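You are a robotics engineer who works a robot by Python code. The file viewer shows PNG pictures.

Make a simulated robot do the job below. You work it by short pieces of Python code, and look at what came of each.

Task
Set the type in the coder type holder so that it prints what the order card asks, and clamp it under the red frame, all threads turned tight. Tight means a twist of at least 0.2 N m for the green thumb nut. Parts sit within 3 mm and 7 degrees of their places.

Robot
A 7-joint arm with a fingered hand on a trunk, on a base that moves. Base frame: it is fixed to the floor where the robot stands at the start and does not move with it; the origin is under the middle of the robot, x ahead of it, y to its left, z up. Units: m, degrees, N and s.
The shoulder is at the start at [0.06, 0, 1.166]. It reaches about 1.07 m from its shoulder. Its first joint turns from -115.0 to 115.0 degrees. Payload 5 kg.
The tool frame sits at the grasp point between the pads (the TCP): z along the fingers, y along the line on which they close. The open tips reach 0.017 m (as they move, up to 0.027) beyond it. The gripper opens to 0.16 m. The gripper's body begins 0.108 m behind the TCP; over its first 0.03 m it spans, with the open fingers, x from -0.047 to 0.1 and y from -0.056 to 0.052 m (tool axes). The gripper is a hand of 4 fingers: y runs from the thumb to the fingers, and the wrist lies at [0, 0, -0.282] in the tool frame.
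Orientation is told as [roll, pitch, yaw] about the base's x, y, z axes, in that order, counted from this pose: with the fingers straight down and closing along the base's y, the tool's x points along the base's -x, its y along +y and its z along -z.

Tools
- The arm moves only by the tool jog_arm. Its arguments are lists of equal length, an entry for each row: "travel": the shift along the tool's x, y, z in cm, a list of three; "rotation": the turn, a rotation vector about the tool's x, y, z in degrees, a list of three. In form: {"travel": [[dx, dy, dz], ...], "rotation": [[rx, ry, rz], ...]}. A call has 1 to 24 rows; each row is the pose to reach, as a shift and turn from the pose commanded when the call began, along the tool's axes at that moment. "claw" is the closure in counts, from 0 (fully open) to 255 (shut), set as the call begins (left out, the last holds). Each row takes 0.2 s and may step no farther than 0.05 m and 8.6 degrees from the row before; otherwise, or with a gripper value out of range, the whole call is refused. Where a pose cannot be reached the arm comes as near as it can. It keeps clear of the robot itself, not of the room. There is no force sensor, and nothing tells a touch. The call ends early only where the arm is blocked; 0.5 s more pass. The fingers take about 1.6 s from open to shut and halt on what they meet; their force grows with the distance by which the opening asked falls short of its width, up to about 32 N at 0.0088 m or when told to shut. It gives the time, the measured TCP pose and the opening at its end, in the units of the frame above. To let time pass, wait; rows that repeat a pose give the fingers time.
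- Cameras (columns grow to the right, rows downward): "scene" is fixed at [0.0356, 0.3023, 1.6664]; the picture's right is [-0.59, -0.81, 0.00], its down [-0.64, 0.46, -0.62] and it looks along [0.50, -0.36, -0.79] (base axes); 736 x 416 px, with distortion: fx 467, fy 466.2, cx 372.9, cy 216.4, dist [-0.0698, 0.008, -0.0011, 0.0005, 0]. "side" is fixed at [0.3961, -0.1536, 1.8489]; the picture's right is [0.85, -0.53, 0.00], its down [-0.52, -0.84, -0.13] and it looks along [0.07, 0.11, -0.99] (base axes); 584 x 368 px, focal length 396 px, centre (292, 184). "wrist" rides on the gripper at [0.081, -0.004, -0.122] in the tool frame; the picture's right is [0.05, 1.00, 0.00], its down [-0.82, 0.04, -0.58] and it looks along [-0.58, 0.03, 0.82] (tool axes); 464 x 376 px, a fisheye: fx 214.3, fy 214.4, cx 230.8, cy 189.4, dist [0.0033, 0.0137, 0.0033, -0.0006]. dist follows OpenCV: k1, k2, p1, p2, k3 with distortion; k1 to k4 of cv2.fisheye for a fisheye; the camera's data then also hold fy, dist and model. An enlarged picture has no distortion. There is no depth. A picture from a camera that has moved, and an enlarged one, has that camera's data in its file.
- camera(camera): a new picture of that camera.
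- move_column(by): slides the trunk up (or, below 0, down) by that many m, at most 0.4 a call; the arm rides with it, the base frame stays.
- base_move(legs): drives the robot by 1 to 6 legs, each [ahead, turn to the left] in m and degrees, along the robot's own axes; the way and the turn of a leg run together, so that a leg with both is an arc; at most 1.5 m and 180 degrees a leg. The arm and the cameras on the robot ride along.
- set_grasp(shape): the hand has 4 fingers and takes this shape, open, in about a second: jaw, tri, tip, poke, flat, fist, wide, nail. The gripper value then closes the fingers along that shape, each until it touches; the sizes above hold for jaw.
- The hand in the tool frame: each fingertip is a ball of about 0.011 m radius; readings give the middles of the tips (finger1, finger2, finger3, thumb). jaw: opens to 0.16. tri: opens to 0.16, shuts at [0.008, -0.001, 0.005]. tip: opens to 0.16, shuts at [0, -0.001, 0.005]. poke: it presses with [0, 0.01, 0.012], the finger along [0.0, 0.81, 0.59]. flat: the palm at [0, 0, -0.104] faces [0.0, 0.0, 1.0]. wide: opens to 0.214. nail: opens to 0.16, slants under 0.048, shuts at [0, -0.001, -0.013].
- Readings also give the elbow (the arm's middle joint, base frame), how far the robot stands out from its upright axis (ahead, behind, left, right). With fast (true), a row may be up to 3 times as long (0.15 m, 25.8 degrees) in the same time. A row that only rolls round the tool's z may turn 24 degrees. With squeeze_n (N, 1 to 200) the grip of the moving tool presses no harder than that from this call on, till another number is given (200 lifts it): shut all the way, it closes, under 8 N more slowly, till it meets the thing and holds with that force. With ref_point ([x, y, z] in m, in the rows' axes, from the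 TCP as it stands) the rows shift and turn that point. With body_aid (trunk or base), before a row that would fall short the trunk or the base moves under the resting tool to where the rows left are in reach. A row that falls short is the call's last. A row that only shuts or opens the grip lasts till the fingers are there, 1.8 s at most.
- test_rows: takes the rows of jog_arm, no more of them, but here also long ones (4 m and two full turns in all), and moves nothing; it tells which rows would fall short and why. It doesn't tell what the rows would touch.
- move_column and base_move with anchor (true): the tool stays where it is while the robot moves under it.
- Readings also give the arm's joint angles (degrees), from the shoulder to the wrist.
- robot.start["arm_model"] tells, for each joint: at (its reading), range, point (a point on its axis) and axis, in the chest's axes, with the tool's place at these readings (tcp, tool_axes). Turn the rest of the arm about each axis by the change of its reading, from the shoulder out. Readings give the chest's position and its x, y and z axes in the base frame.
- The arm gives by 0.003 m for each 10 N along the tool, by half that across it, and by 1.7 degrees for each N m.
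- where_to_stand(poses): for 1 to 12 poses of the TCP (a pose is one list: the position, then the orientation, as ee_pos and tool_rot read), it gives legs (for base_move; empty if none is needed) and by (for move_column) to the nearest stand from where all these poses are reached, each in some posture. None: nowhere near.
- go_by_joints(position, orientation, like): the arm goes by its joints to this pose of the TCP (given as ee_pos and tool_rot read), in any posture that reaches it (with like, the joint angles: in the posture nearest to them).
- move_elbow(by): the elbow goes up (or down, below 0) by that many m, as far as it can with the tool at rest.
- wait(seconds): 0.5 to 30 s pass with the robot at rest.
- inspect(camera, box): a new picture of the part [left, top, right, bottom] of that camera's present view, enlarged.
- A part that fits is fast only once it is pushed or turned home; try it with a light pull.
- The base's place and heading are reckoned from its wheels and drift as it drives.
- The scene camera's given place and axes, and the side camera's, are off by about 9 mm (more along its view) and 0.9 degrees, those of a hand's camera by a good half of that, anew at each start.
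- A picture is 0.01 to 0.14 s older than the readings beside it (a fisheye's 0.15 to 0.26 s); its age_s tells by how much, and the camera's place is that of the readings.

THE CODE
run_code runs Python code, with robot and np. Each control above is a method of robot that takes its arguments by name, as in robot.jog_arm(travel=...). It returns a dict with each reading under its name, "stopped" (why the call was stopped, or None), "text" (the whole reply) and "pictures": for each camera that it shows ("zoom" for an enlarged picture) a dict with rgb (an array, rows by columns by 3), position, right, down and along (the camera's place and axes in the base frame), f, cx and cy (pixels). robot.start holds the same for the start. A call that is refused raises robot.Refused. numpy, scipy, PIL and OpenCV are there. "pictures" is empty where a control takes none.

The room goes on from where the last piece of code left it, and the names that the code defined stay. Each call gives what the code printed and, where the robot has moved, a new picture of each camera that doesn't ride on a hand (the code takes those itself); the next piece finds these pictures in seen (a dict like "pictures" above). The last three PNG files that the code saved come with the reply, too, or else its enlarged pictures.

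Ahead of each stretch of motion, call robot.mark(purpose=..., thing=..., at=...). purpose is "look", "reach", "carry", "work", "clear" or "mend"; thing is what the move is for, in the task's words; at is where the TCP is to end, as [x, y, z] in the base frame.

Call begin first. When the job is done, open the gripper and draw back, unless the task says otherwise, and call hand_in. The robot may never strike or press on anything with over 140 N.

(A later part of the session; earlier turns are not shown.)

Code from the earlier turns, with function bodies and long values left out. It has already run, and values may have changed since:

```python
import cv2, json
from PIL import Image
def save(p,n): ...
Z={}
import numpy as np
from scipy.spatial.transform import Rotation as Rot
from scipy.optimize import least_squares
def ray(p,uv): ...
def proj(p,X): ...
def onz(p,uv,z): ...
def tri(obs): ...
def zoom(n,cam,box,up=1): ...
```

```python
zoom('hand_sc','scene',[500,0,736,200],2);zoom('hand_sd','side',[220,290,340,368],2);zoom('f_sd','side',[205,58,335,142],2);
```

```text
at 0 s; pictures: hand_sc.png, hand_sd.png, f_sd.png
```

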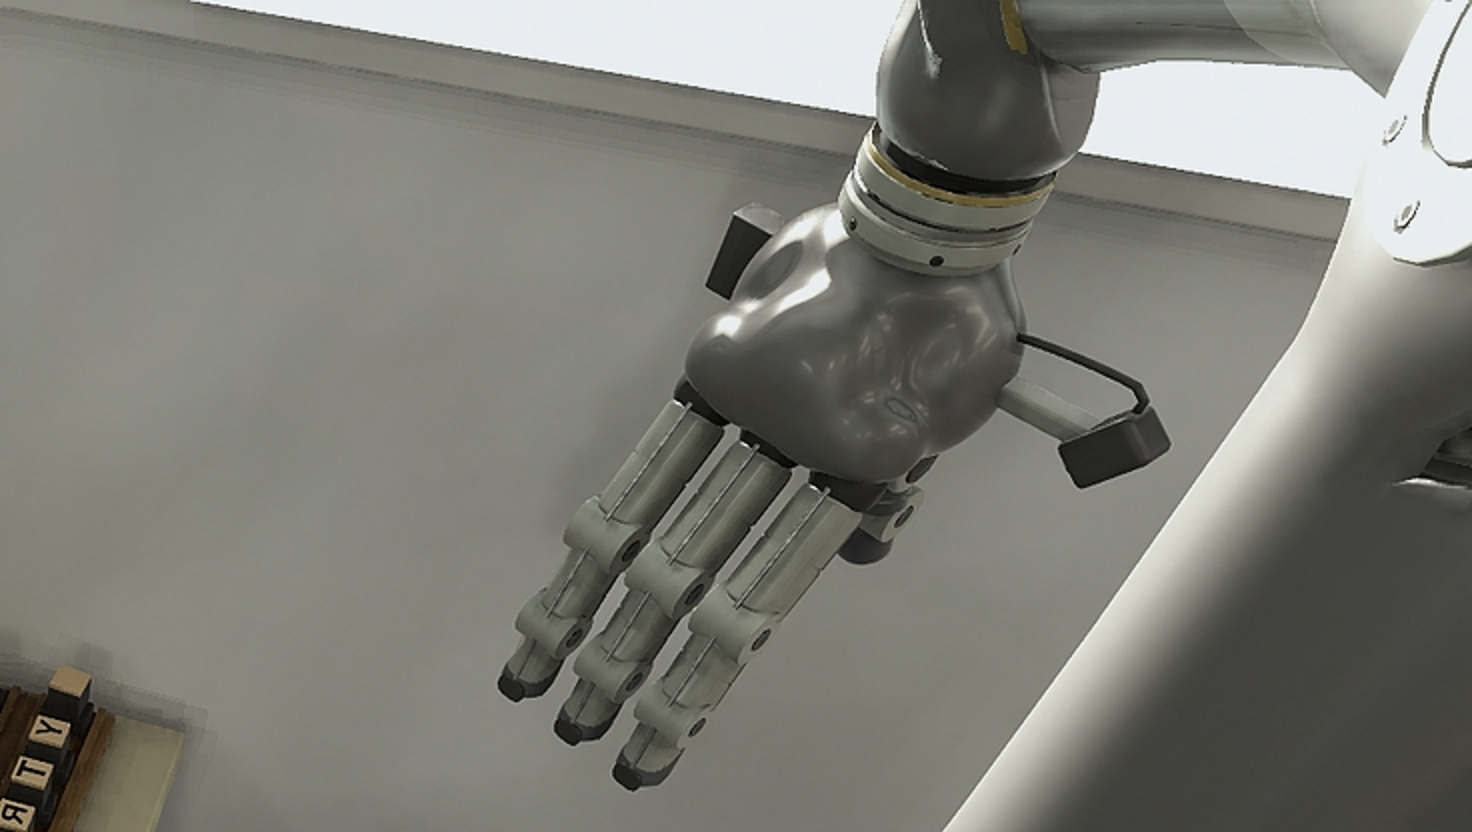

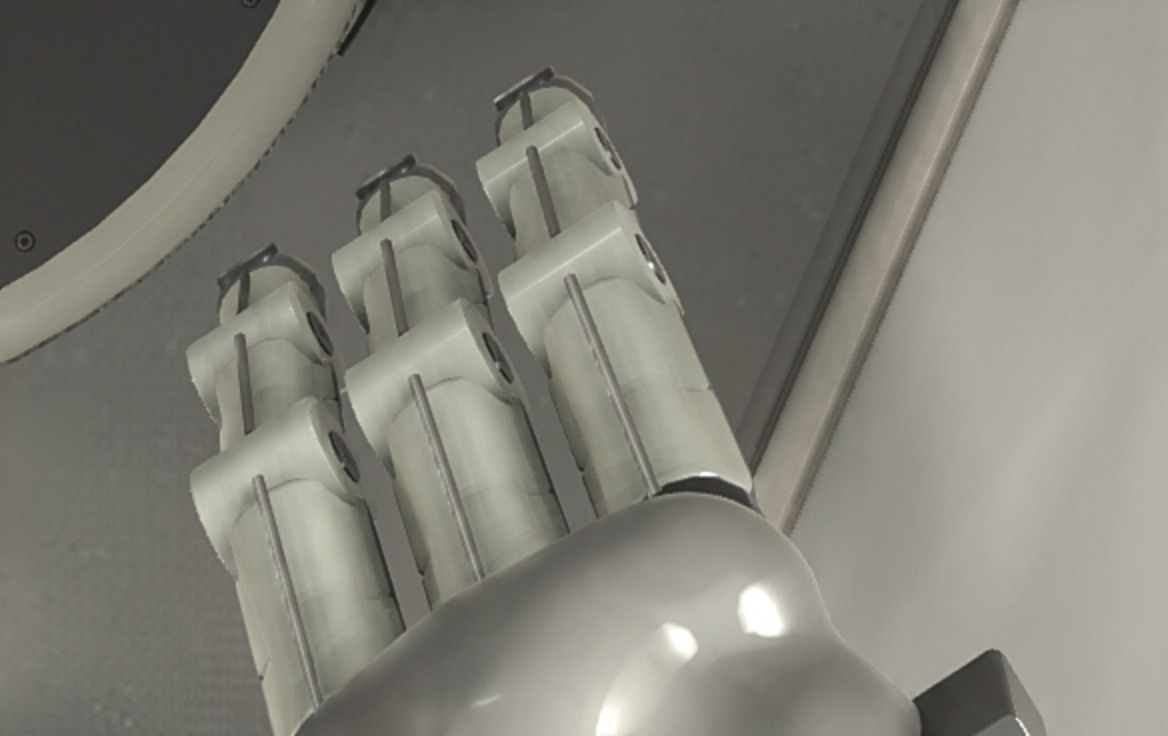

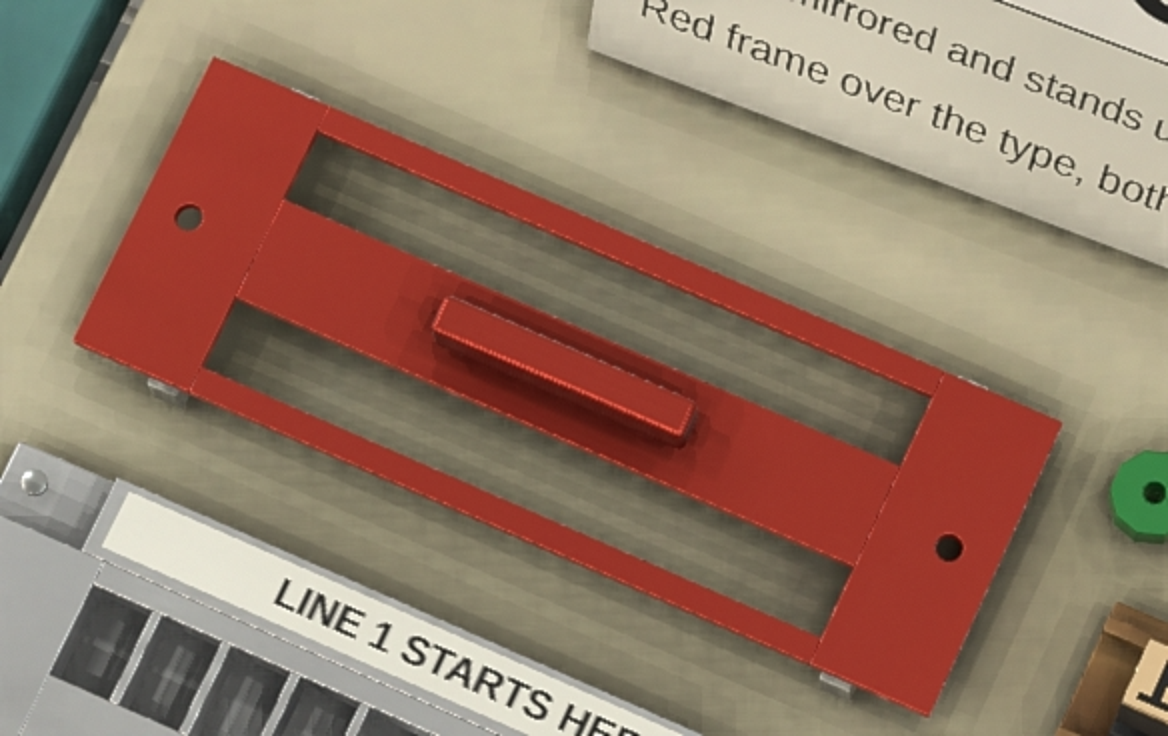

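```python
H=lambda *a: np.array(a,float)/2
# (name, group(level), obs)
PTS=[
('b1','hold',[('h1',H(530,69)),('s1',H(847,296))]),
('b2','hold',[('h1',H(1075,234)),('s1',H(650,735))]),
('b3','hold',[('h1',H(443,249)),('s1',H(668,224))]),
('b4','hold',[('h1',H(997,421)),('s1',H(473,654))]),
('p1o','hold',[('h1',H(479,261)),('s1',H(655,251))]),
('p1i','hold',[('h1',H(643,312)),('s1',H(596,379))]),
('p2i','hold',[('h1',H(789,357)),('s1',H(544,494))]),
('p2o','hold',[('h1',H(957,408)),('s1',H(486,624))]),
('t1a','lab',[('h1',H(336,222)),('s1',H(702,136))]),
('t1b','lab',[('h1',H(298,296)),('s1',H(631,104))]),
('t1c','lab',[('h1',H(385,279)),('s1',H(645,173))]),
('t2b','lab',[('h1',H(1075,542)),('s1',H(355,704))]),
('t2c','lab',[('h1',H(1017,480)),('s1',H(414,665))]),
('studR','stud',[('h1',H(767,153)),('s1',H(678,470))]),
('c1','hold',[('h2',H(260,484)),('s2',H(347,131))]),
('c2','hold',[('h2',H(884,716)),('s2',H(139,553))]),
('c3','hold',[('h2',H(378,243)),('s2',H(521,205))]),
('c4','hold',[('h2',H(982,461)),('s2',H(315,630))]),
('q1o','hold',[('h2',H(418,257)),('s2',H(507,237))]),
('q1i','hold',[('h2',H(599,322)),('s2',H(446,361))]),
('q2i','hold',[('h2',H(757,378)),('s2',H(391,476))]),
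('q2o','hold',[('h2',H(941,445)),('s2',H(328,602))]),
('studL','stud',[('h2',H(598,445)),('s2',H(289,348))]),
('1a','type',[('t1',H(228,292)),('s3',H(402,132))]),
('1b','type',[('t1',H(188,362)),('s3',H(337,106))]),
('1c','type',[('t1',H(291,392)),('s3',H(307,175))]),
('1d','type',[('t1',H(327,320)),('s3',H(371,203))]),
('5a','type',[('t2',H(340,104)),('s3',H(1026,404))]),
('5b','type',[('t2',H(305,164)),('s3',H(961,377))]),
('5c','type',[('t2',H(399,186)),('s3',H(931,446))]),
('5d','type',[('t2',H(432,125)),('s3',H(995,474))]),
('_a','type',[('t2',H(1141,273)),('s4',H(910,529))]),
('_b','type',[('t2',H(1100,335)),('s4',H(847,493))]),
('_c','type',[('t2',H(1195,363)),('s4',H(808,563))]),
('_d','type',[('t2',H(1233,299)),('s4',H(871,599))]),
('Ma','type',[('t1',H(1080,536)),('s4',H(241,227))]),
('Mb','type',[('t1',H(1044,613)),('s4',H(176,201))]),
('Mc','type',[('t1',H(1153,643)),('s4',H(143,273))]),
('Md','type',[('t1',H(1187,565)),('s4',H(206,301))]),
('nut2','nut',[('n1',H(758,120)),('s3',H(870,99))]),
('nut1','nut',[('n1',H(523,664)),('f_sd',H(1154,492))]),
('fhR','frame',[('fr_sc',np.array([443.5,90.5])),('f_sd',H(949,547))]),
('fhL','frame',[('fr_sc',np.array([290.5,358.5])),('f_sd',H(188,217))]),
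('fc1','frame',[('n1',H(404,780)),('f_sd',H(1062,423))]),
('fc2','frame',[('t1',H(286,724)),('f_sd',H(928,716))]),
]
SC0=robot.start['pictures']['scene'];SD0=robot.start['pictures']['side']
def which(p):
    if np.linalg.norm(p['position']-SC0['position'])<.03: return 'scene'
    if np.linalg.norm(p['position']-SD0['position'])<.03: return 'side'
    return 'wrist'
def corr(p,c):
    q=dict(p);R=Rot.from_rotvec(c[3:6]).as_matrix()
    q['position']=p['position']+c[:3]
    for k in('right','down','along'): q[k]=R@p[k]
    return q
groups=sorted({g for _,g,_ in PTS})
X0=np.array([tri([(Z[n],uv) for n,uv in o])[0] for _,_,o in PTS])
def res(x):
    c={'scene':x[:6],'side':x[6:12]};gz=dict(zip(groups,x[12:12+len(groups)]));P=x[12+len(groups):].reshape(-1,2)
    r=[x[:3]/.006,x[3:6]/.009,x[6:9]/.006,x[9:12]/.009]
    for (n,g,o),xy in zip(PTS,P):
        for im,uv in o: r.append((proj(corr(Z[im],c[which(Z[im])]),[*xy,gz[g]])[0]-uv)/0.6)
    return np.concatenate(r)
x0=np.r_[np.zeros(12),[np.mean([X[2] for X,(n,g,o) in zip(X0,PTS) if g==G]) for G in groups],X0[:,:2].ravel()]
s=least_squares(res,x0,loss='soft_l1',x_scale=.001);x=s.x
print(x[:12],dict(zip(groups,x[12:12+len(groups)].round(4))),np.sqrt(np.mean(s.fun[12:]**2))*.6)
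CC={'scene':x[:6],'side':x[6:12]};GZ=dict(zip(groups,x[12:12+len(groups)]))
PW={n:np.r_[xy,GZ[g]] for (n,g,o),xy in zip(PTS,x[12+len(groups):].reshape(-1,2))}
def C(p): return corr(p,CC[which(p)])
U=(PW['p1o']+PW['p2o']+PW['b1']+PW['b2']-PW['q1o']-PW['q2o']-PW['c1']-PW['c2']);U/=np.linalg.norm(U);V=np.cross([0,0,1],U)
O=np.mean([PW[k] for k in 'p1o p1i p2i p2o q1o q1i q2i q2o'.split()],0)
print(O,np.degrees(np.arctan2(U[1],U[0])))
for i,(n,X) in enumerate(PW.items()): print(n,(np.array([(X-O)@U,(X-O)@V,X[2]-O[2]])*1000).round(1),(s.fun[12+4*i:16+4*i]*.6).round(1))
```

```text
[-0.0042 -0.0024  0.0016  0.0015  0.0012 -0.0017  0.0042  0.0024 -0.0016  0.005   0.0067 -0.004 ] {'frame': np.float64(0.8769), 'hold': np.float64(0.8831), 'lab': np.float64(0.8833), 'nut': np.float64(0.8753), 'stud': np.float64(0.903), 'type': np.float64(0.9044)} 0.4532611639954505
[0.3936 0.0872 0.8831] -56.34878603689749
b1 [136.9  49.5  -0. ] [-0.4 -0.1 -0.1  0.5]
b2 [137.2 -49.6  -0. ] [-0.  -0.4 -0.4  0. ]
b3 [97.1 48.9 -0. ] [ 0.7  0.6  0.6 -1.2]
b4 [ 97.4 -49.3  -0. ] [ 0.  -0.3 -0.3 -0. ]
p1o [97.  42.4 -0. ] [ 0.5  0.4  0.4 -0.6]
p1i [97. 13. -0.] [ 0.2  0.3  0.4 -0.3]
p2i [ 97.1 -13.   -0. ] [ 0.4  0.3  0.4 -0.5]
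p2o [ 97.4 -42.4  -0. ] [ 0.3  0.1  0.2 -0.3]
t1a [95.8 68.2  0.2] [ 0.1  0.1  0.1 -0.2]
t1b [79.8 68.3  0.2] [0.  0.3 0.4 0. ]
t1c [88.2 56.1  0.2] [-0.1 -0.3 -0.3  0.1]
t2b [ 79.8 -68.5   0.2] [-0.2 -0.3 -0.3  0.2]
t2c [ 87.6 -56.1   0.2] [ 0.2  0.1  0.2 -0.2]
studR [121.7  -0.   19.9] [ 0.3 -0.1 -0.  -0.5]
c1 [-137.5   49.5   -0. ] [ 0.   0.1  0.2 -0. ]
c2 [-137.3  -49.7   -0. ] [-0.5 -0.1 -0.1  1.3]
c3 [-97.3  49.5  -0. ] [-0.5 -0.2 -0.3  0.9]
c4 [-97.2 -49.1  -0. ] [-0.3 -0.3 -0.4  0.4]
q1o [-97.2  42.7  -0. ] [ 0.2 -0.1 -0.1 -0.4]
q1i [-97.1  13.   -0. ] [-0.5 -0.3 -0.5  1.1]
q2i [-97. -13.  -0.] [ 0.3  0.   0.1 -0.4]
q2o [-97.1 -42.6  -0. ] [-0.2  0.1  0.1  0.3]
studL [-121.4    0.2   19.9] [ 0.4  0.2  0.3 -0.6]
1a [203.2 144.9  21.4] [-0.3 -0.2 -0.2  0.6]
1b [185.6 144.7  21.4] [-0.   0.1  0.1  0.1]
1c [185.7 124.9  21.4] [-0.3 -0.3 -0.3  0.6]
1d [203.2 125.4  21.4] [ 0.2  0.   0.1 -0.3]
5a [372.6 144.5  21.4] [-0.3 -0.2 -0.2  0.5]
5b [354.9 144.6  21.4] [ 0.3 -0.9 -0.6 -0.4]
5c [355.  125.1  21.4] [-0.2 -0.1 -0.1  0.3]
5d [372.6 125.1  21.4] [-0.4  1.1  0.6  0.6]
_a [382.2 -17.3  21.4] [-0.6 -0.2 -0.2  1.2]
_b [364.3 -14.9  21.4] [ 0.3 -1.4 -0.7 -0.4]
_c [362.6 -34.2  21.4] [ 0.4  0.2  0.3 -0.5]
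_d [380.4 -36.3  21.4] [-0.3  2.2  0.8  0.4]
Ma [203.2 -16.3  21.4] [-0.5 -0.1 -0.2  1.3]
Mb [185.4 -16.1  21.4] [ 0.3 -0.5 -0.5 -0.7]
Mc [185.5 -35.8  21.4] [ 0.3  0.   0.1 -0.6]
Md [203.2 -35.9  21.4] [-0.2  0.9  1.2  0.3]
nut2 [310.5 211.3  -7.8] [ 0.  -0.1 -0.1 -0.1]
nut1 [169.  193.9  -7.8] [ 0.1  0.2  0.2 -0.1]
fhR [121.5 154.1  -6.2] [ 0.  -0.1 -0.1 -0. ]
fhL [-121.6  154.2   -6.2] [-0.3  0.   0.1  0.3]
fc1 [136.4 201.4  -6.2] [ 0.1 -0.1 -0.1 -0.2]
fc2 [136.3 106.3  -6.2] [ 0.2  0.2  0.2 -0.4]
at 0 s; pictures: none, as the robot has not moved
```

```python
def L(X): X=np.array(X);return np.stack([(X-O)@U,(X-O)@V,X[...,2]-O[2]],-1)*1000
def W(u,v,w): return O+(u*U+v*V+np.array([0,0,w]))/1000
def onu(p,uv,u):
    d=ray(p,uv)[0];t=(W(u,0,0)-p['position'])@U/(d@U);return L(p['position']+t*d).round(1)
def onv(p,uv,v):
    d=ray(p,uv)[0];t=(W(0,v,0)-p['position'])@V/(d@V);return L(p['position']+t*d).round(1)
def onw(p,uv,w): return L(onz(p,uv,O[2]+w/1000)[0]).round(1)
p=C(Z['t1'])
for uv in [(1153,643),(1150,705),(1172,718),(1168,765),(1021,678),(1021,726),(752,590),(735,595),(735,643),(880,680),(882,632),(180,433),(183,478),(320,513),(322,468)]: print(uv,onu(p,H(*uv),185.5))
print('tray corner',[onw(p,H(90,518),w) for w in (-10,-12,-14)])
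p=C(Z['h1'])
print('pocket floor',onu(p,H(497,297),97.1),onu(p,H(484,295),97.1),onu(p,H(800,392),97.1))
for uv in [(439,352),(434,364),(387,459),(382,471),(335,568),(330,580),(600,404),(594,416)]: print('div',onw(p,H(*uv),0))
print('stud',onw(p,H(751,225),0),onw(p,H(784,225),0))
p=C(Z['h2'])
print('block side',onu(p,H(884,716),-137.3),onu(p,H(884,742),-137.3),onu(p,H(260,484),-137.3),onu(p,H(266,512),-137.3))
print('base',onu(p,H(1038,812),-140),onu(p,H(117,468),-140),onu(p,H(124,492),-140))
p=C(Z['n1'])
print('nut',onw(p,H(455,672),-7.8),onw(p,H(594,660),-7.8),onw(p,H(520,724),-7.8),onw(p,H(533,611),-7.8), onw(p,H(505,664),-7.8),onw(p,H(542,664),-7.8))
a=onw(p,H(520,724),-7.8);print('nut bottom',onu(p,H(523,753),a[0]))
print('card corner',onw(p,H(522,55),-18))
p=C(Z['t2']);print('table far edge',onw(p,H(0,85),-18),onw(p,H(1440,455),-18))
p=C(Z['f_sd']);print('frame',[onw(p,H(*uv),-6.2) for uv in [(215,57),(76,342),(317,131),(285,200),(237,297),(204,368),(935,397),(900,466),(853,565),(820,637),(175,217),(202,217)]])
print('bar',L(tri([(C(Z['f_sd']),H(448,296)),(C(Z['fr_sc']),(339,243))])[0]),L(tri([(C(Z['f_sd']),H(694,403)),(C(Z['fr_sc']),(387,160))])[0]),L(tri([(C(Z['f_sd']),H(679,434)),(C(Z['fr_sc']),(402,164))])[0]))
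print('card top R',L(tri([(C(Z['card']),(403,15)),(C(Z['card_sd']),(571,99))])[0]),'card bot R',L(tri([(C(Z['card']),(518,168)),(C(Z['card_sd']),(428,354))])[0]),'card bot L',L(tri([(C(Z['card']),(383,393)),(C(Z['card_sd']),(18,200))])[0]))
print('wall base',onw(C(Z['hand_sd']),H(780,530),-883),onw(C(Z['hand_sd']),H(990,0),-883))
print('robot in L',L([0,0,0]),L([0.283,-0.3268,1.1354]))
```

```text
(1153, 643) [185.5 -35.7  21.4]
(1150, 705) [185.5 -36.    3.8]
(1172, 718) [185.5 -40.1   2. ]
(1168, 765) [185.5 -40.1 -11.9]
(1021, 678) [185.5 -12.4   0.7]
(1021, 726) [185.5 -12.9 -13.2]
(752, 590) [185.5  37.7   3.4]
(735, 595) [185.5  41.    0.5]
(735, 643) [185.5  41.1 -13.6]
(880, 680) [185.5  13.6 -11.9]
(882, 632) [185.5  13.4   2.3]
(180, 433) [185.5 148.3   0.2]
(183, 478) [185.5 149.  -13. ]
(320, 513) [185.5 121.6 -11.4]
(322, 468) [185.5 120.2   2.2]
tray corner [array([169.1, 159.7, -10. ]), array([170.4, 160.5, -12. ]), array([171.8, 161.4, -14. ])]
pocket floor [97.1 39.8 -9.5] [ 97.1  42.2 -10.1] [ 97.1 -14.9  -9.5]
div [78.  42.1  0. ]
div [75.5 41.9  0. ]
div [55.8 42.2  0. ]
div [53.4 42.1  0. ]
div [33.8 42.1  0. ]
div [31.5 42.   0. ]
div [77.8 13.3  0. ]
div [75.3 13.3  0. ]
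stud [119.8   2.2   0. ] [121.7  -3.    0. ]
block side [-137.3  -49.9    0.2] [-137.3  -49.4  -11.3] [-137.3   49.6   -0.4] [-137.3   50.3  -12.1]
base [-140.   -74.5   -7.7] [-140.    73.2   -8.6] [-140.    73.7  -18.5]
nut [163.1 204.8  -7.8] [174.5 182.2  -7.8] [156.3 188.3  -7.8] [181.1 197.8  -7.8] [168.  197.1  -7.8] [170.3 190.7  -7.8]
nut bottom [156.3 189.  -16.6]
card corner [319.6 268.9 -18. ]
table far edge [392.1 229.8 -18. ] [393.4 -78.6 -18. ]
frame [array([-135.7,  201.9,   -6.2]), array([-135.3,  106.7,   -6.2]), array([-98.5, 193.5,  -6.2]), array([-98.1, 170.5,  -6.2]), array([-98.3, 138.1,  -6.2]), array([-97.8, 114.8,  -6.2]), array([ 99.7, 193.4,  -6.2]), array([ 98.9, 170.4,  -6.2]), array([ 98.5, 138. ,  -6.2]), array([ 98.5, 114.6,  -6.2]), array([-125.3,  152.7,   -6.2]), array([-118.1,  156. ,   -6.2])]
bar [-37.8249 158.3433  11.0651] [ 38.9752 159.4714   7.981 ] [ 39.2312 148.0821   8.7481]
card top R [314.3965 382.2162 192.9167] card bot R [319.5681 269.0456 -17.9726] card bot L [-38.5519 253.5692 -16.6748]
wall base [ 424.3 -562.2 -883. ] [ 416.9 -297.4 -883. ]
robot in L [-145.4831 -375.997  -883.0687] [ 283.3743 -321.512   252.3313]
at 0 s; pictures: none, as the robot has not moved
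```

```python
from scipy.spatial.transform import Slerp
R0=np.diag([-1.,1,-1])
def RPY(r,p,y): return Rot.from_euler('xyz',[r,p,y],degrees=True).as_matrix()@R0
def rpy(R): return Rot.from_matrix(R@R0.T).as_euler('xyz',degrees=True)
YAW=np.degrees(np.arctan2(U[1],U[0]))
CMD={'p':np.array([0.2826,-0.3261,1.1352]),'R':RPY(0,0,0)}
LOG=[];last=robot.start
def rows_of(poses):
    T=[(CMD['R'].T@(p-CMD['p'])*100).round(4).tolist() for p,R in poses]
    Q=[Rot.from_matrix(CMD['R'].T@R).as_rotvec(degrees=True).round(4).tolist() for p,R in poses]
    return T,Q
def jog(poses,show=True,**kw):
    global last
    T,Q=rows_of(poses);r=robot.jog_arm(travel=T,rotation=Q,**kw);last=r
    CMD['p'],CMD['R']=np.array(poses[-1][0]),np.array(poses[-1][1])
    LOG.append((CMD['p'].copy(),CMD['R'].copy(),{k:v for k,v in r.items() if k!='pictures'}))
    if show or r['stopped']: print('t',r['clock'],'stop',r['stopped'],'L',L(r['ee_pos']).round(1),'err',(L(r['ee_pos'])-L(CMD['p'])).round(1),'rot',(np.array(r['tool_rot'])-rpy(CMD['R'])).round(1),'w',r['gripper_width'],'j',r['joint angles'])
    return r
def line(p1,R1=None,step=.04,rstep=7,n=None,frm=None,ease=True):
    p0,Ra=frm if frm is not None else (CMD['p'],CMD['R']);R1=Ra if R1 is None else R1
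    rv=Rot.from_matrix(Ra.T@R1).as_rotvec();k=1.3 if ease else 1
    n=n or max(1,int(np.ceil(k*max(np.linalg.norm(p1-p0)/step,np.degrees(np.linalg.norm(rv))/rstep)-1e-6)))
    t=np.arange(1,n+1)/n
    if ease: t=.5*t+.5*(3*t*t-2*t**3)
    return [(p0+(p1-p0)*a,Ra@Rot.from_rotvec(rv*a).as_matrix()) for a in t]
RH=RPY(0,0,YAW)
tgt=W(194,15,130)
T,Q=rows_of(line(tgt,RH));print(robot.test_rows(travel=T,rotation=Q)['text'])
robot.mark(purpose='reach',thing='type B',at=tgt.tolist())
r=robot.set_grasp(shape='tip');print(r['text'])
r=jog(line(tgt,RH),claw=203);print(r['text'])
WP={}
def wrist(n,up=2):
    p=robot.camera(camera='wrist')['pictures']['wrist'];p['cmd']=(CMD['p'].copy(),CMD['R'].copy());WP[n]=p
    if up: Image.fromarray(p['rgb']).resize((464*up,376*up),Image.BICUBIC).save(n+'.png')
    return p
wrist('w1');
```

```text
every row is in reach
fingertips at the last pose, as now bent (base frame): [[0.572, 0.009, 1.007], [0.589, -0.016, 1.007], [0.605, -0.041, 1.007], [0.437, -0.117, 1.01]]
clock: 0.9
ee_pos: [0.283, -0.3268, 1.1354]
tool_rot: [0.1, 0.1, 0.0]
gripper_width: 0.1601
shape: tip
fingertips: [[0.0298, 0.1239, -0.0141], [0.0001, 0.0898, 0.0071], [-0.0299, 0.124, -0.0136], [0.0006, -0.0931, 0.0039]]
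joint angles: [-3.7, -4.4, -57.2, 118.2, -25.3, 75.7, -162.8]
elbow: [0.0555, -0.0335, 1.5541]
trunk travel left (down, up): [-0.775, 0.215]
robot x, y, heading: [-0.0001, 0.0006, 0.1]
stands out: [0.345, 0.302, 0.345, 0.435]
chest position: [-0.0, 0.0005, 1.1651]
chest axes: [[1.0, 0.0, 0.0], [0.0, 1.0, 0.0], [0.0, 0.0, 1.0]]
t 3.8 stop None L [193.5  15.2 129.7] err [-0.5  0.2 -0.3] rot [-0.1 -0.1 -0.3] w 0.0308 j [-24.2, 18.6, -36.9, 116.7, -0.9, 57.5, -69.6]
clock: 3.8
ee_pos: [0.5135, -0.0654, 1.0128]
tool_rot: [-0.1, -0.1, -56.6]
gripper_width: 0.0308
shape: tip
fingertips: [[0.0295, 0.1221, -0.0116], [-0.0007, 0.0213, 0.005], [-0.0303, 0.1184, -0.009], [0.0003, -0.0272, 0.0026]]
joint angles: [-24.2, 18.6, -36.9, 116.7, -0.9, 57.5, -69.6]
elbow: [0.2105, 0.0415, 1.5221]
joints allow a turn about the tool's z of: [350.0, -110.0]
trunk travel left (down, up): [-0.775, 0.215]
robot x, y, heading: [-0.0001, 0.0006, 0.1]
stands out: [0.647, 0.302, 0.345, 0.345]
chest position: [-0.0001, 0.0006, 1.165]
chest axes: [[1.0, 0.0, 0.0001], [0.0, 1.0, -0.0001], [-0.0001, 0.0001, 1.0]]
at 4 s; pictures: scene, side, w1.png
```

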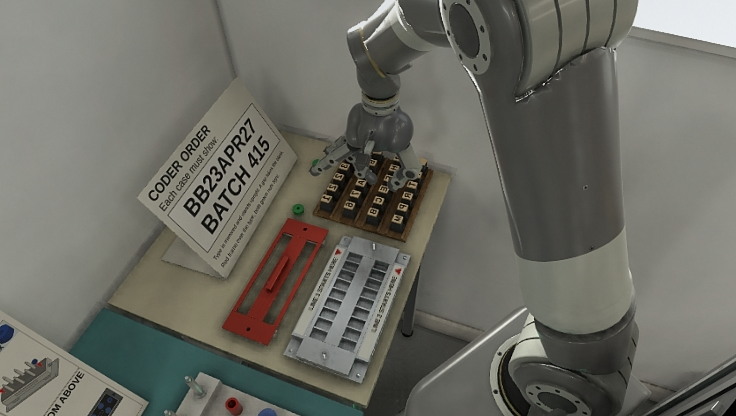

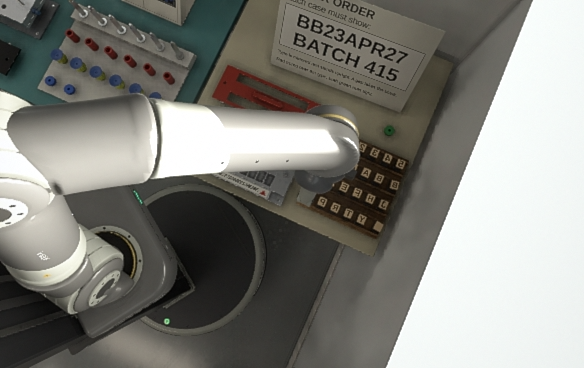

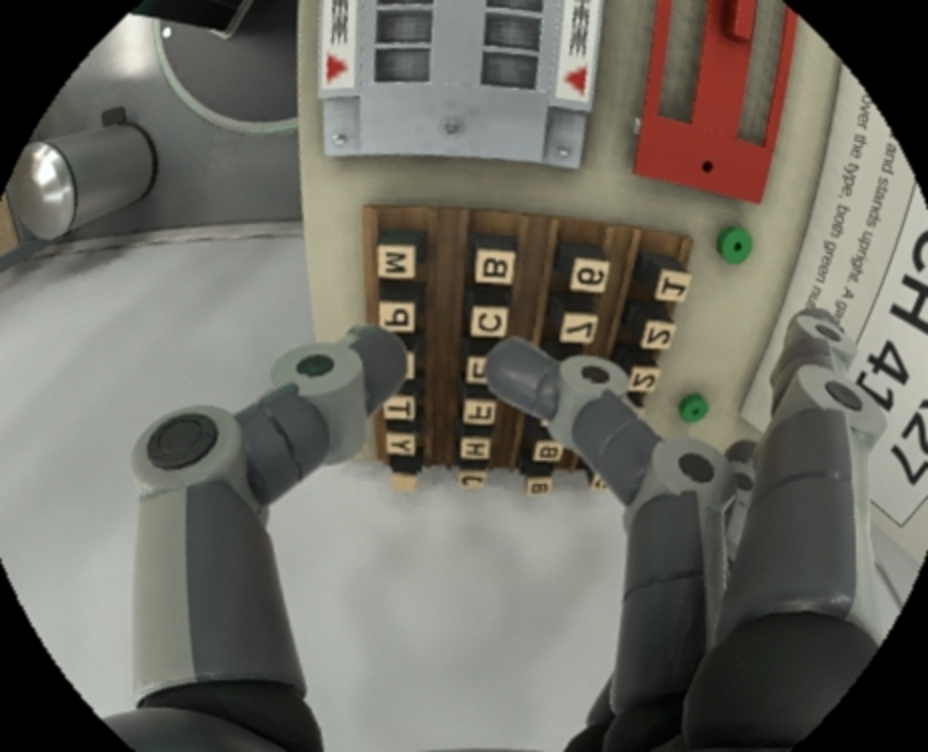

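```python
zoom('a1','scene',[305,135,435,208],2);zoom('a2','wrist',[110,130,350,260],2);print(Z['a2']['rgb'].shape,{a:b for a,b in Z['a2'].items() if a!='rgb'});print({a:b for a,b in WP['w1'].items() if a!='rgb'})
zoom('a3','wrist',[150,0,400,160],2);print({a:b for a,b in Z['a3'].items() if a!='rgb'})
```

```text
(464, 464, 3) {'position': array([ 0.4655, -0.0002,  1.1342]), 'right': array([ 0.806 ,  0.5919, -0.001 ]), 'down': array([ 0.4833, -0.6572,  0.5784]), 'along': array([ 0.3417, -0.4667, -0.8157]), 'f': 356.3, 'cx': 233.7, 'cy': 220.3, 'age_s': 0.211}
{'position': array([ 0.4655, -0.0002,  1.1342]), 'right': array([ 0.806 ,  0.5919, -0.001 ]), 'down': array([ 0.4833, -0.6572,  0.5784]), 'along': array([ 0.3417, -0.4667, -0.8157]), 'f': 214.3, 'cx': 230.8, 'cy': 189.4, 'fy': 214.4, 'dist': array([ 0.0033,  0.0137,  0.0033, -0.0006]), 'model': 'fisheye', 'age_s': 0.211, 'cmd': (array([ 0.5136, -0.0659,  1.0131]), array([[-0.5541,  0.8324,  0.    ],
       [ 0.8324,  0.5541,  0.    ],
       [ 0.    ,  0.    , -1.    ]]))}
{'position': array([ 0.4655, -0.0002,  1.1342]), 'right': array([ 0.806 ,  0.5919, -0.001 ]), 'down': array([ 0.4833, -0.6572,  0.5784]), 'along': array([ 0.3417, -0.4667, -0.8157]), 'f': 172.6, 'cx': 93.7, 'cy': 369.9, 'age_s': 0.211}
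at 4 s; pictures: a1.png, a2.png, a3.png
```

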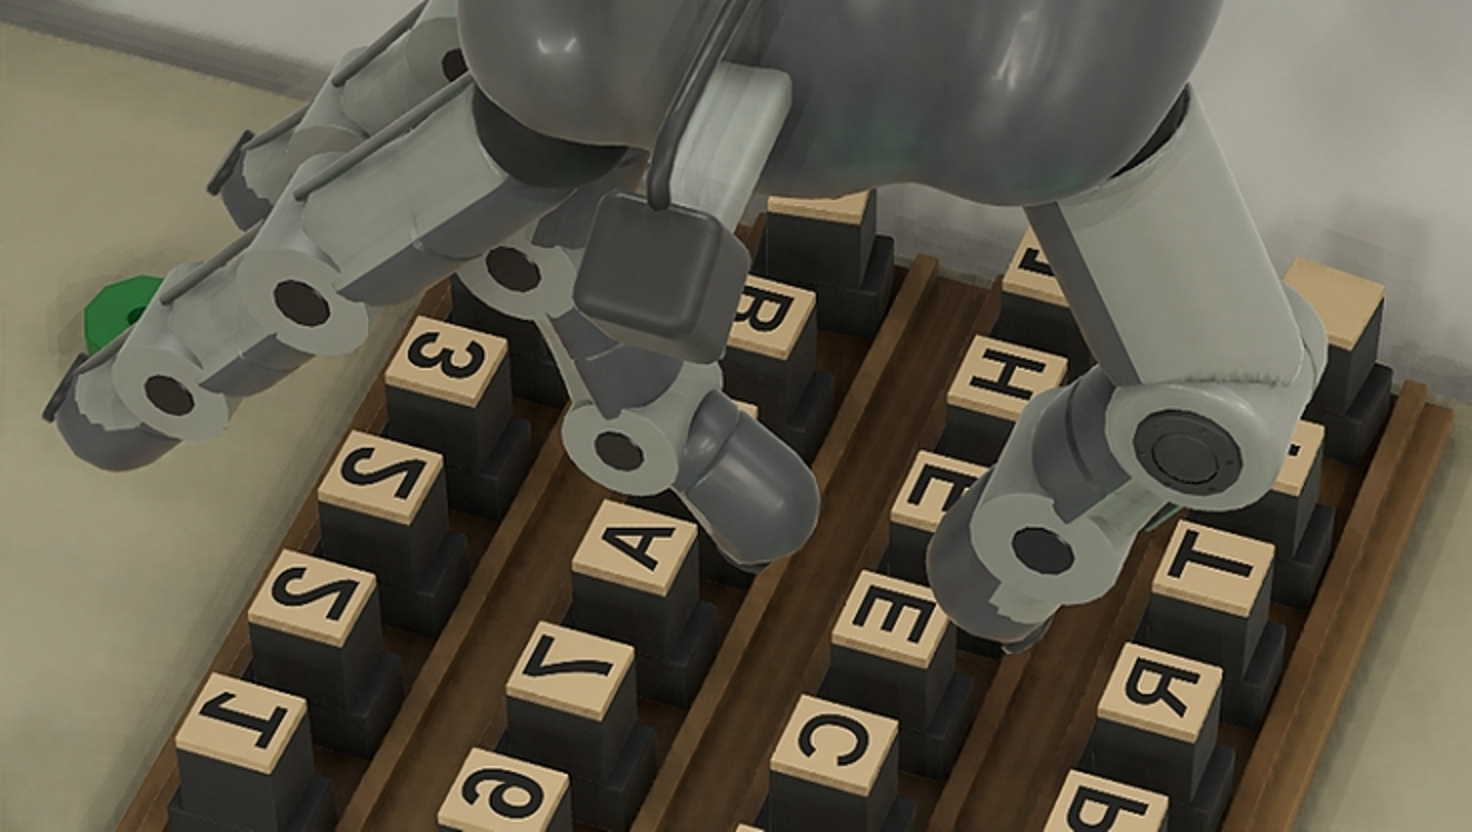

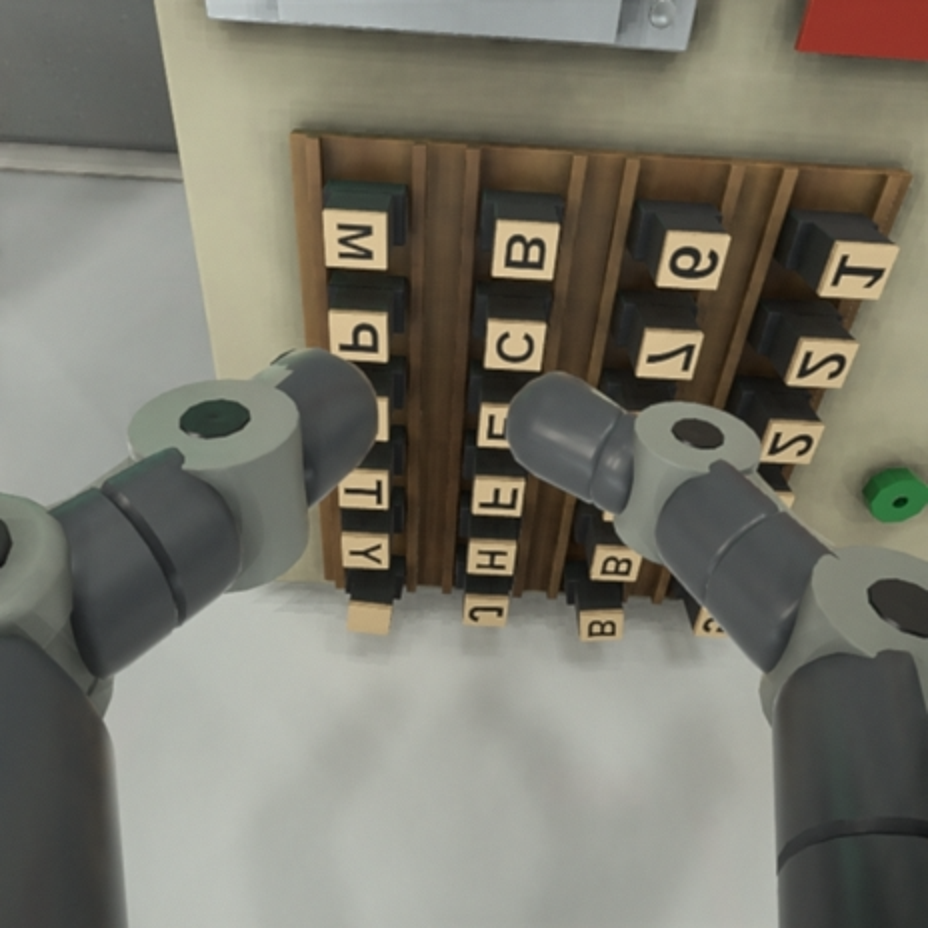

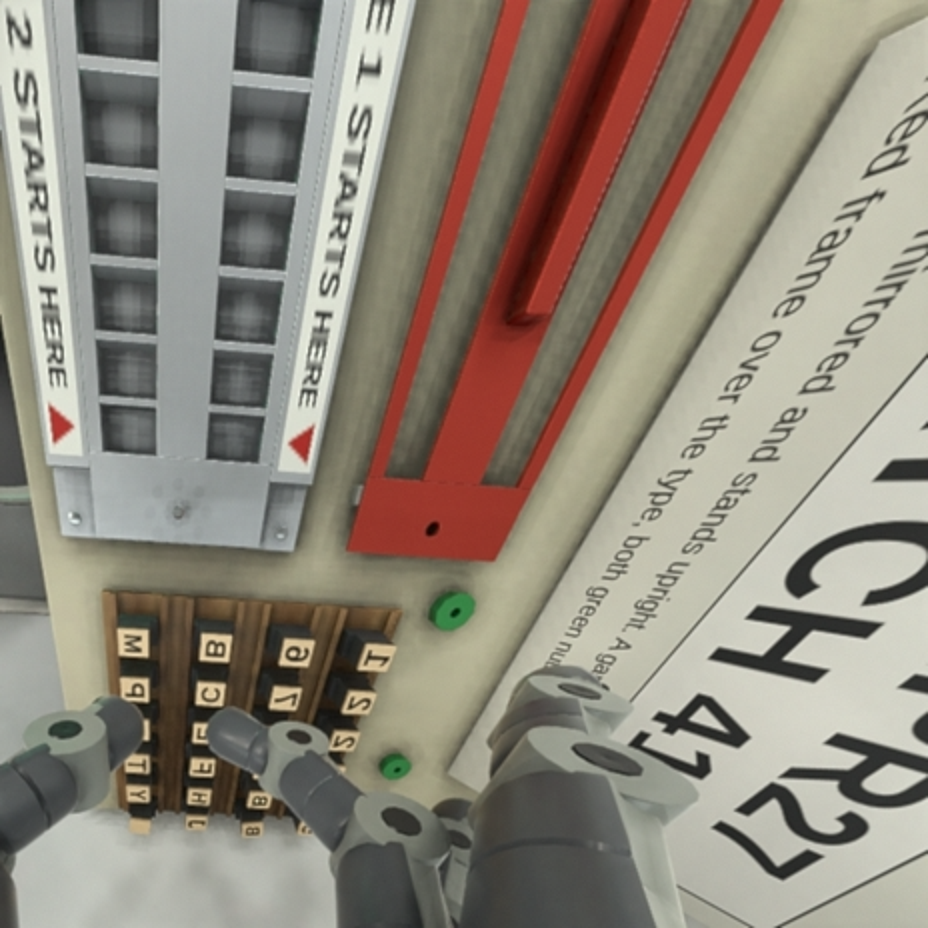

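```python
def pnp(obs,c0=None):
    def f(c): return np.concatenate([proj(corr(p,c),X)[0]-uv for p,X,uv in obs])
    s=least_squares(f,np.zeros(6) if c0 is None else c0,x_scale=.001,loss='soft_l1');return s.x,s.fun.reshape(-1,2)
a2,a3=Z['a2'],Z['a3']
obs=[(a2,PW['Mc'],H(323,210)),(a2,PW['Mb'],H(388,212)),(a2,PW['Ma'],H(388,268)),(a2,PW['Md'],H(326,267)),(a2,PW['1c'],H(832,242)),(a2,PW['1b'],H(898,245)),(a2,PW['1a'],H(880,299)),(a2,PW['1d'],H(817,297)),(a2,PW['fc2'],H(797,49)),(a2,PW['nut2'],H(901,501)),(a2,PW['_a'],H(389,633)),(a2,PW['_d'],H(349,630)),
(a3,PW['p1o'],H(260,463)),(a3,PW['p1i'],H(208,459)),(a3,PW['p2i'],H(155,456)),(a3,PW['p2o'],H(103,452)),(a3,PW['fhR'],H(433,528)),(a3,PW['nut1'],H(455,611)),(a3,PW['t1c'],H(287,443)),(a3,PW['t2c'],H(75,427))]
cw,e=pnp(obs);print(cw,e.round(1).T)
a2c=corr(a2,cw);a1c=C(Z['a1'])
print('cam L',L(a2c['position']),'nominal',L(a2['position']),'tcp',L(CMD['p']))
def toT(X): return (CMD['R'].T@(X-CMD['p'])*1000).round(1)
for n,a,b in [('f dist hub',(620,451),(699,434)),('f mid hub',(513,268),(905,607)),('th dist hub',(1043,551),(214,419)),('f tip',(762,509),(556,421)),('th tip',(990,580),(322,404))]:
    X,e=tri([(a1c,H(*a)),(a2c,H(*b))]);print(n,toT(X),e)
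w1c=corr(WP['w1'],cw)
for n,a,b in [('th mid hub',(1188,453),(183,441)),('f1 dist',(169,394),(826,331)),('f1 mid',(302,303),(843,394))]:
    X,e=tri([(a1c,H(*a)),(w1c,H(*b))]);print(n,toT(X),e)
def onx(p,uv,x=0):
    d=ray(p,uv)[0];n=CMD['R'][:,0];t=(CMD['p']+n*x/1000-p['position'])@n/(d@n);return toT(p['position']+t*d)
print('wall from wrist',onw(a2c,H(0,168),-883),onw(a2c,H(180,178),-883),onw(a2c,H(0,143),-883))
```

```text
[-0.0021 -0.0034 -0.009  -0.0045  0.0124  0.0102] [[ 0.5 -0.3 -0.4  0.3  2.2  0.3 -1.3  0.9 -0.2  0.  -0.3 -0.7 -0.7 -1.6  1.1  0.  -0.4  0.2  0.   0. ]
 [ 0.3  1.   0.5 -0.9  0.1  0.3 -0.7 -1.3  0.2  0.1  0.2 -0.6 -0.2 -0.1 -0.1  0.3  0.   0.3  0.2 -0.3]]
cam L [114.2962   7.7053 242.0909] nominal [112.6337  11.3866 251.1313] tcp [194.  15. 130.]
f dist hub [10.7 36.  -8. ] [0.2, 0.2]
f mid hub [ 13.   52.3 -48.1] [0.6, 0.6]
th dist hub [ 20.9 -42.1 -24.8] [1.0, 1.0]
f tip [ 2.8 13.2  5.8] [0.2, 0.2]
th tip [ 10.7 -30.6  -2.9] [1.3, 1.3]
th mid hub [ 21.4 -64.3 -56.3] [0.9, 0.9]
f1 dist [ 40.9 103.2 -24.5] [1.6, 1.6]
f1 mid [ 42.1  76.5 -57.6] [0.6, 0.6]
wall from wrist [ 442.  -707.6 -883. ] [ 440.5 -433.  -883. ] [ 405.  -695.9 -883. ]
at 4 s; pictures: none, as the robot has not moved
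```

```python
zoom('a4','wrist',[165,140,290,230],3);zoom('a5','scene',[355,160,425,200],2);print({a:b for a,b in Z['a4'].items() if a in('f','cx','cy')},{a:b for a,b in Z['a5'].items() if a in('f','cx','cy')})
```

```text
{'f': 758.7, 'cx': 244.8, 'cy': 248.6} {'f': 4845.4, 'cx': 190.2, 'cy': 586.7}
at 4 s; pictures: a4.png, a5.png
```

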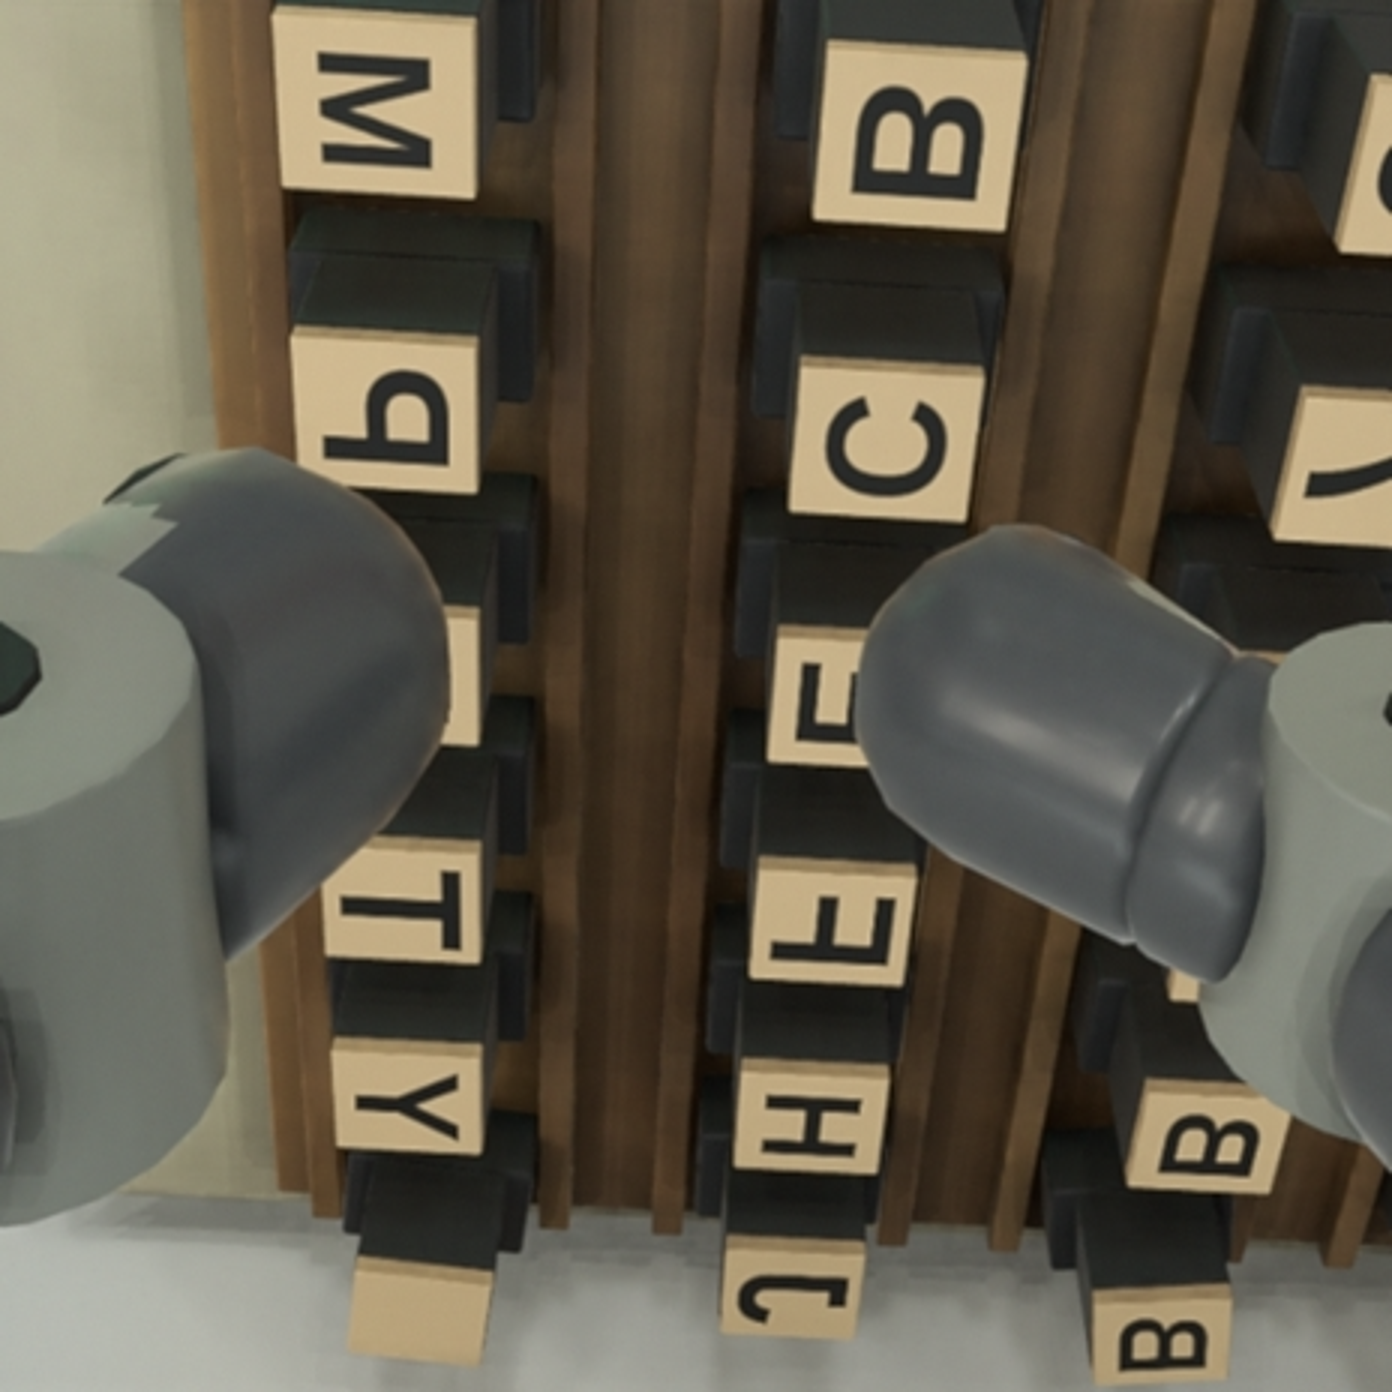

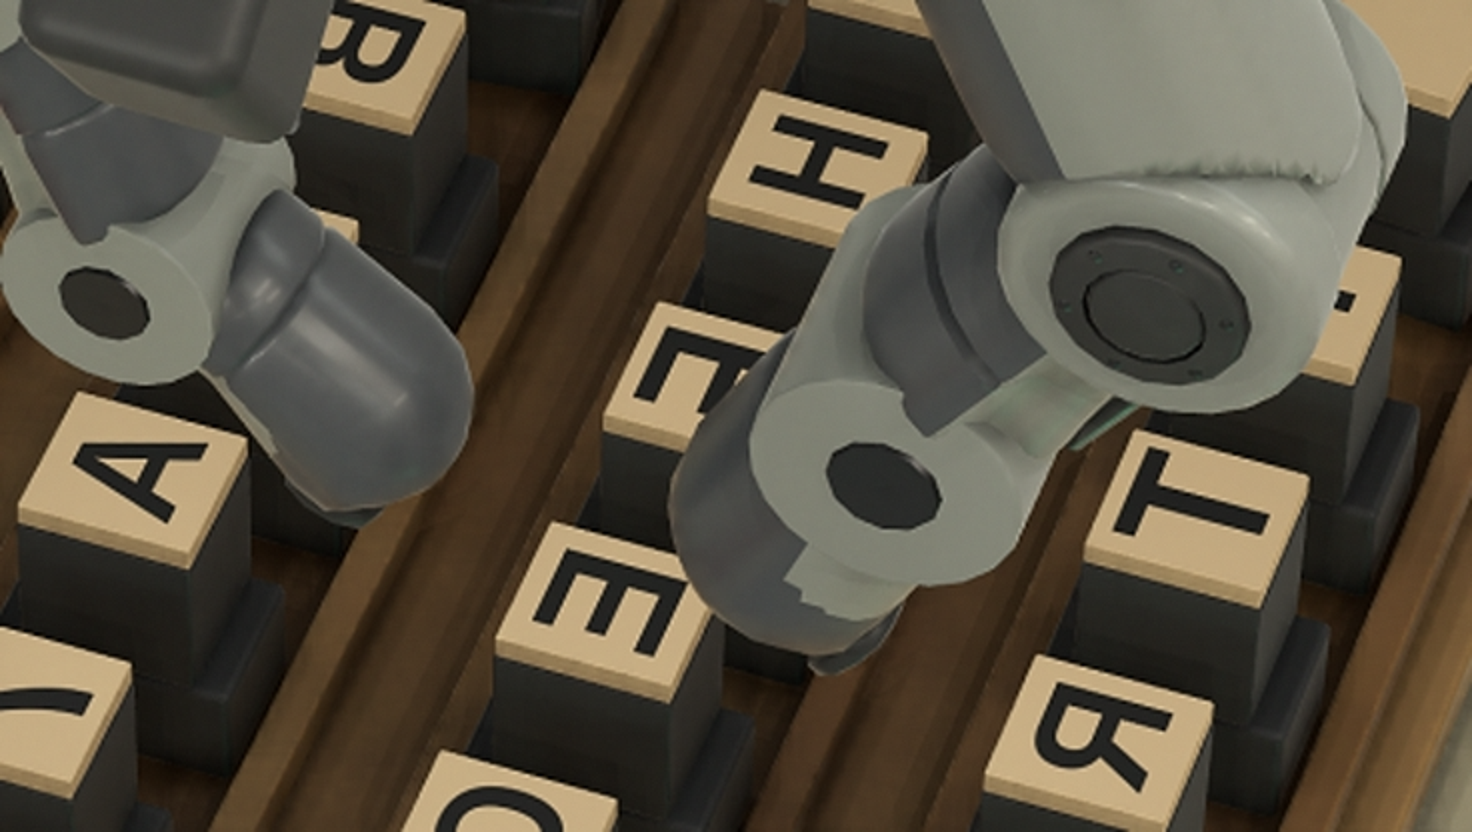

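```python
a4c=corr(Z['a4'],cw);a5c=C(Z['a5'])
def sph(obs,x0):
    def f(x):
        r=[]
        for p,uv in obs:
            d=ray(p,uv);q=x[:3]-p['position'];r+=list((np.linalg.norm(np.cross(d,q),axis=1)-x[3])*1000)
        return r
    s=least_squares(f,np.r_[x0,.011],x_scale=.001);return s.x,s.fun.round(1)
x,e=sph([(a4c,np.array([(1020,524),(990,530),(925,565),(885,605),(862,650),(856,700),(865,755),(888,805)])/3),(a5c,np.array([(440,315),(465,355),(473,400),(465,445),(440,480),(385,505),(335,510)])/2)],CMD['p']+V*.02);print('finger',toT(x[:3]),x[3],e)
x,e=sph([(a4c,np.array([(250,448),(300,462),(360,500),(410,545),(440,605),(450,680),(440,740),(410,790)])/3),(a5c,np.array([(690,440),(670,500),(680,560),(715,610),(760,640),(820,650)])/2)],CMD['p']-V*.03);print('thumb',toT(x[:3]),x[3],e)
print('f hub disc',[onx(a5c,H(*uv),10.7) for uv in [(105,303),(0,270),(212,335),(150,385),(60,355)]])
print('th hub disc',[onx(a5c,H(*uv),20.9) for uv in [(885,485),(750,440),(1020,525),(940,586),(1000,565)]])
print('nail f',onx(a5c,H(352,527),2),'nail th',onx(a5c,H(825,675),5))
print('inner f',onx(a4c,np.array([856,700])/3,0),'inner th',onx(a4c,np.array([450,680])/3,0))
print('nominal cam: inner f',onx(Z['a4'],np.array([856,700])/3,0),'inner th',onx(Z['a4'],np.array([450,680])/3,0))
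```

```text
finger [ 3.4 13.5  3.6] 0.010447260751263012 [-0.1 -0.2 -0.3 -0.   0.2  0.2  0.3  0.6 -0.3 -0.4 -0.4 -0.   0.1 -0.1  0.5]
thumb [ 11.2 -34.3  -9.9] 0.013936736449321663 [-1.8 -1.4 -1.1 -0.3 -0.   0.1  0.1 -0.3 -0.3  0.8  1.3  1.3  1.1  0.5]
f hub disc [array([10.7, 36. , -7.7]), array([10.7, 46.3, -8.3]), array([10.7, 25.5, -7.3]), array([10.7, 31.8,  1.7]), array([10.7, 40.6,  1. ])]
th hub disc [array([ 20.9, -41.8, -23.4]), array([ 20.9, -29.2, -24.5]), array([ 20.9, -54.2, -23. ]), array([ 20.9, -47.4, -12.2]), array([ 20.9, -52.7, -17.1])]
nail f [ 2.  15.3 23.9] nail th [  5.  -32.6  22.8]
inner f [0.  3.2 7. ] inner th [  0.  -22.3   6.8]
nominal cam: inner f [-0.   7.8 -0.7] inner th [ -0.  -18.2  -0.2]
at 4 s; pictures: none, as the robot has not moved
```

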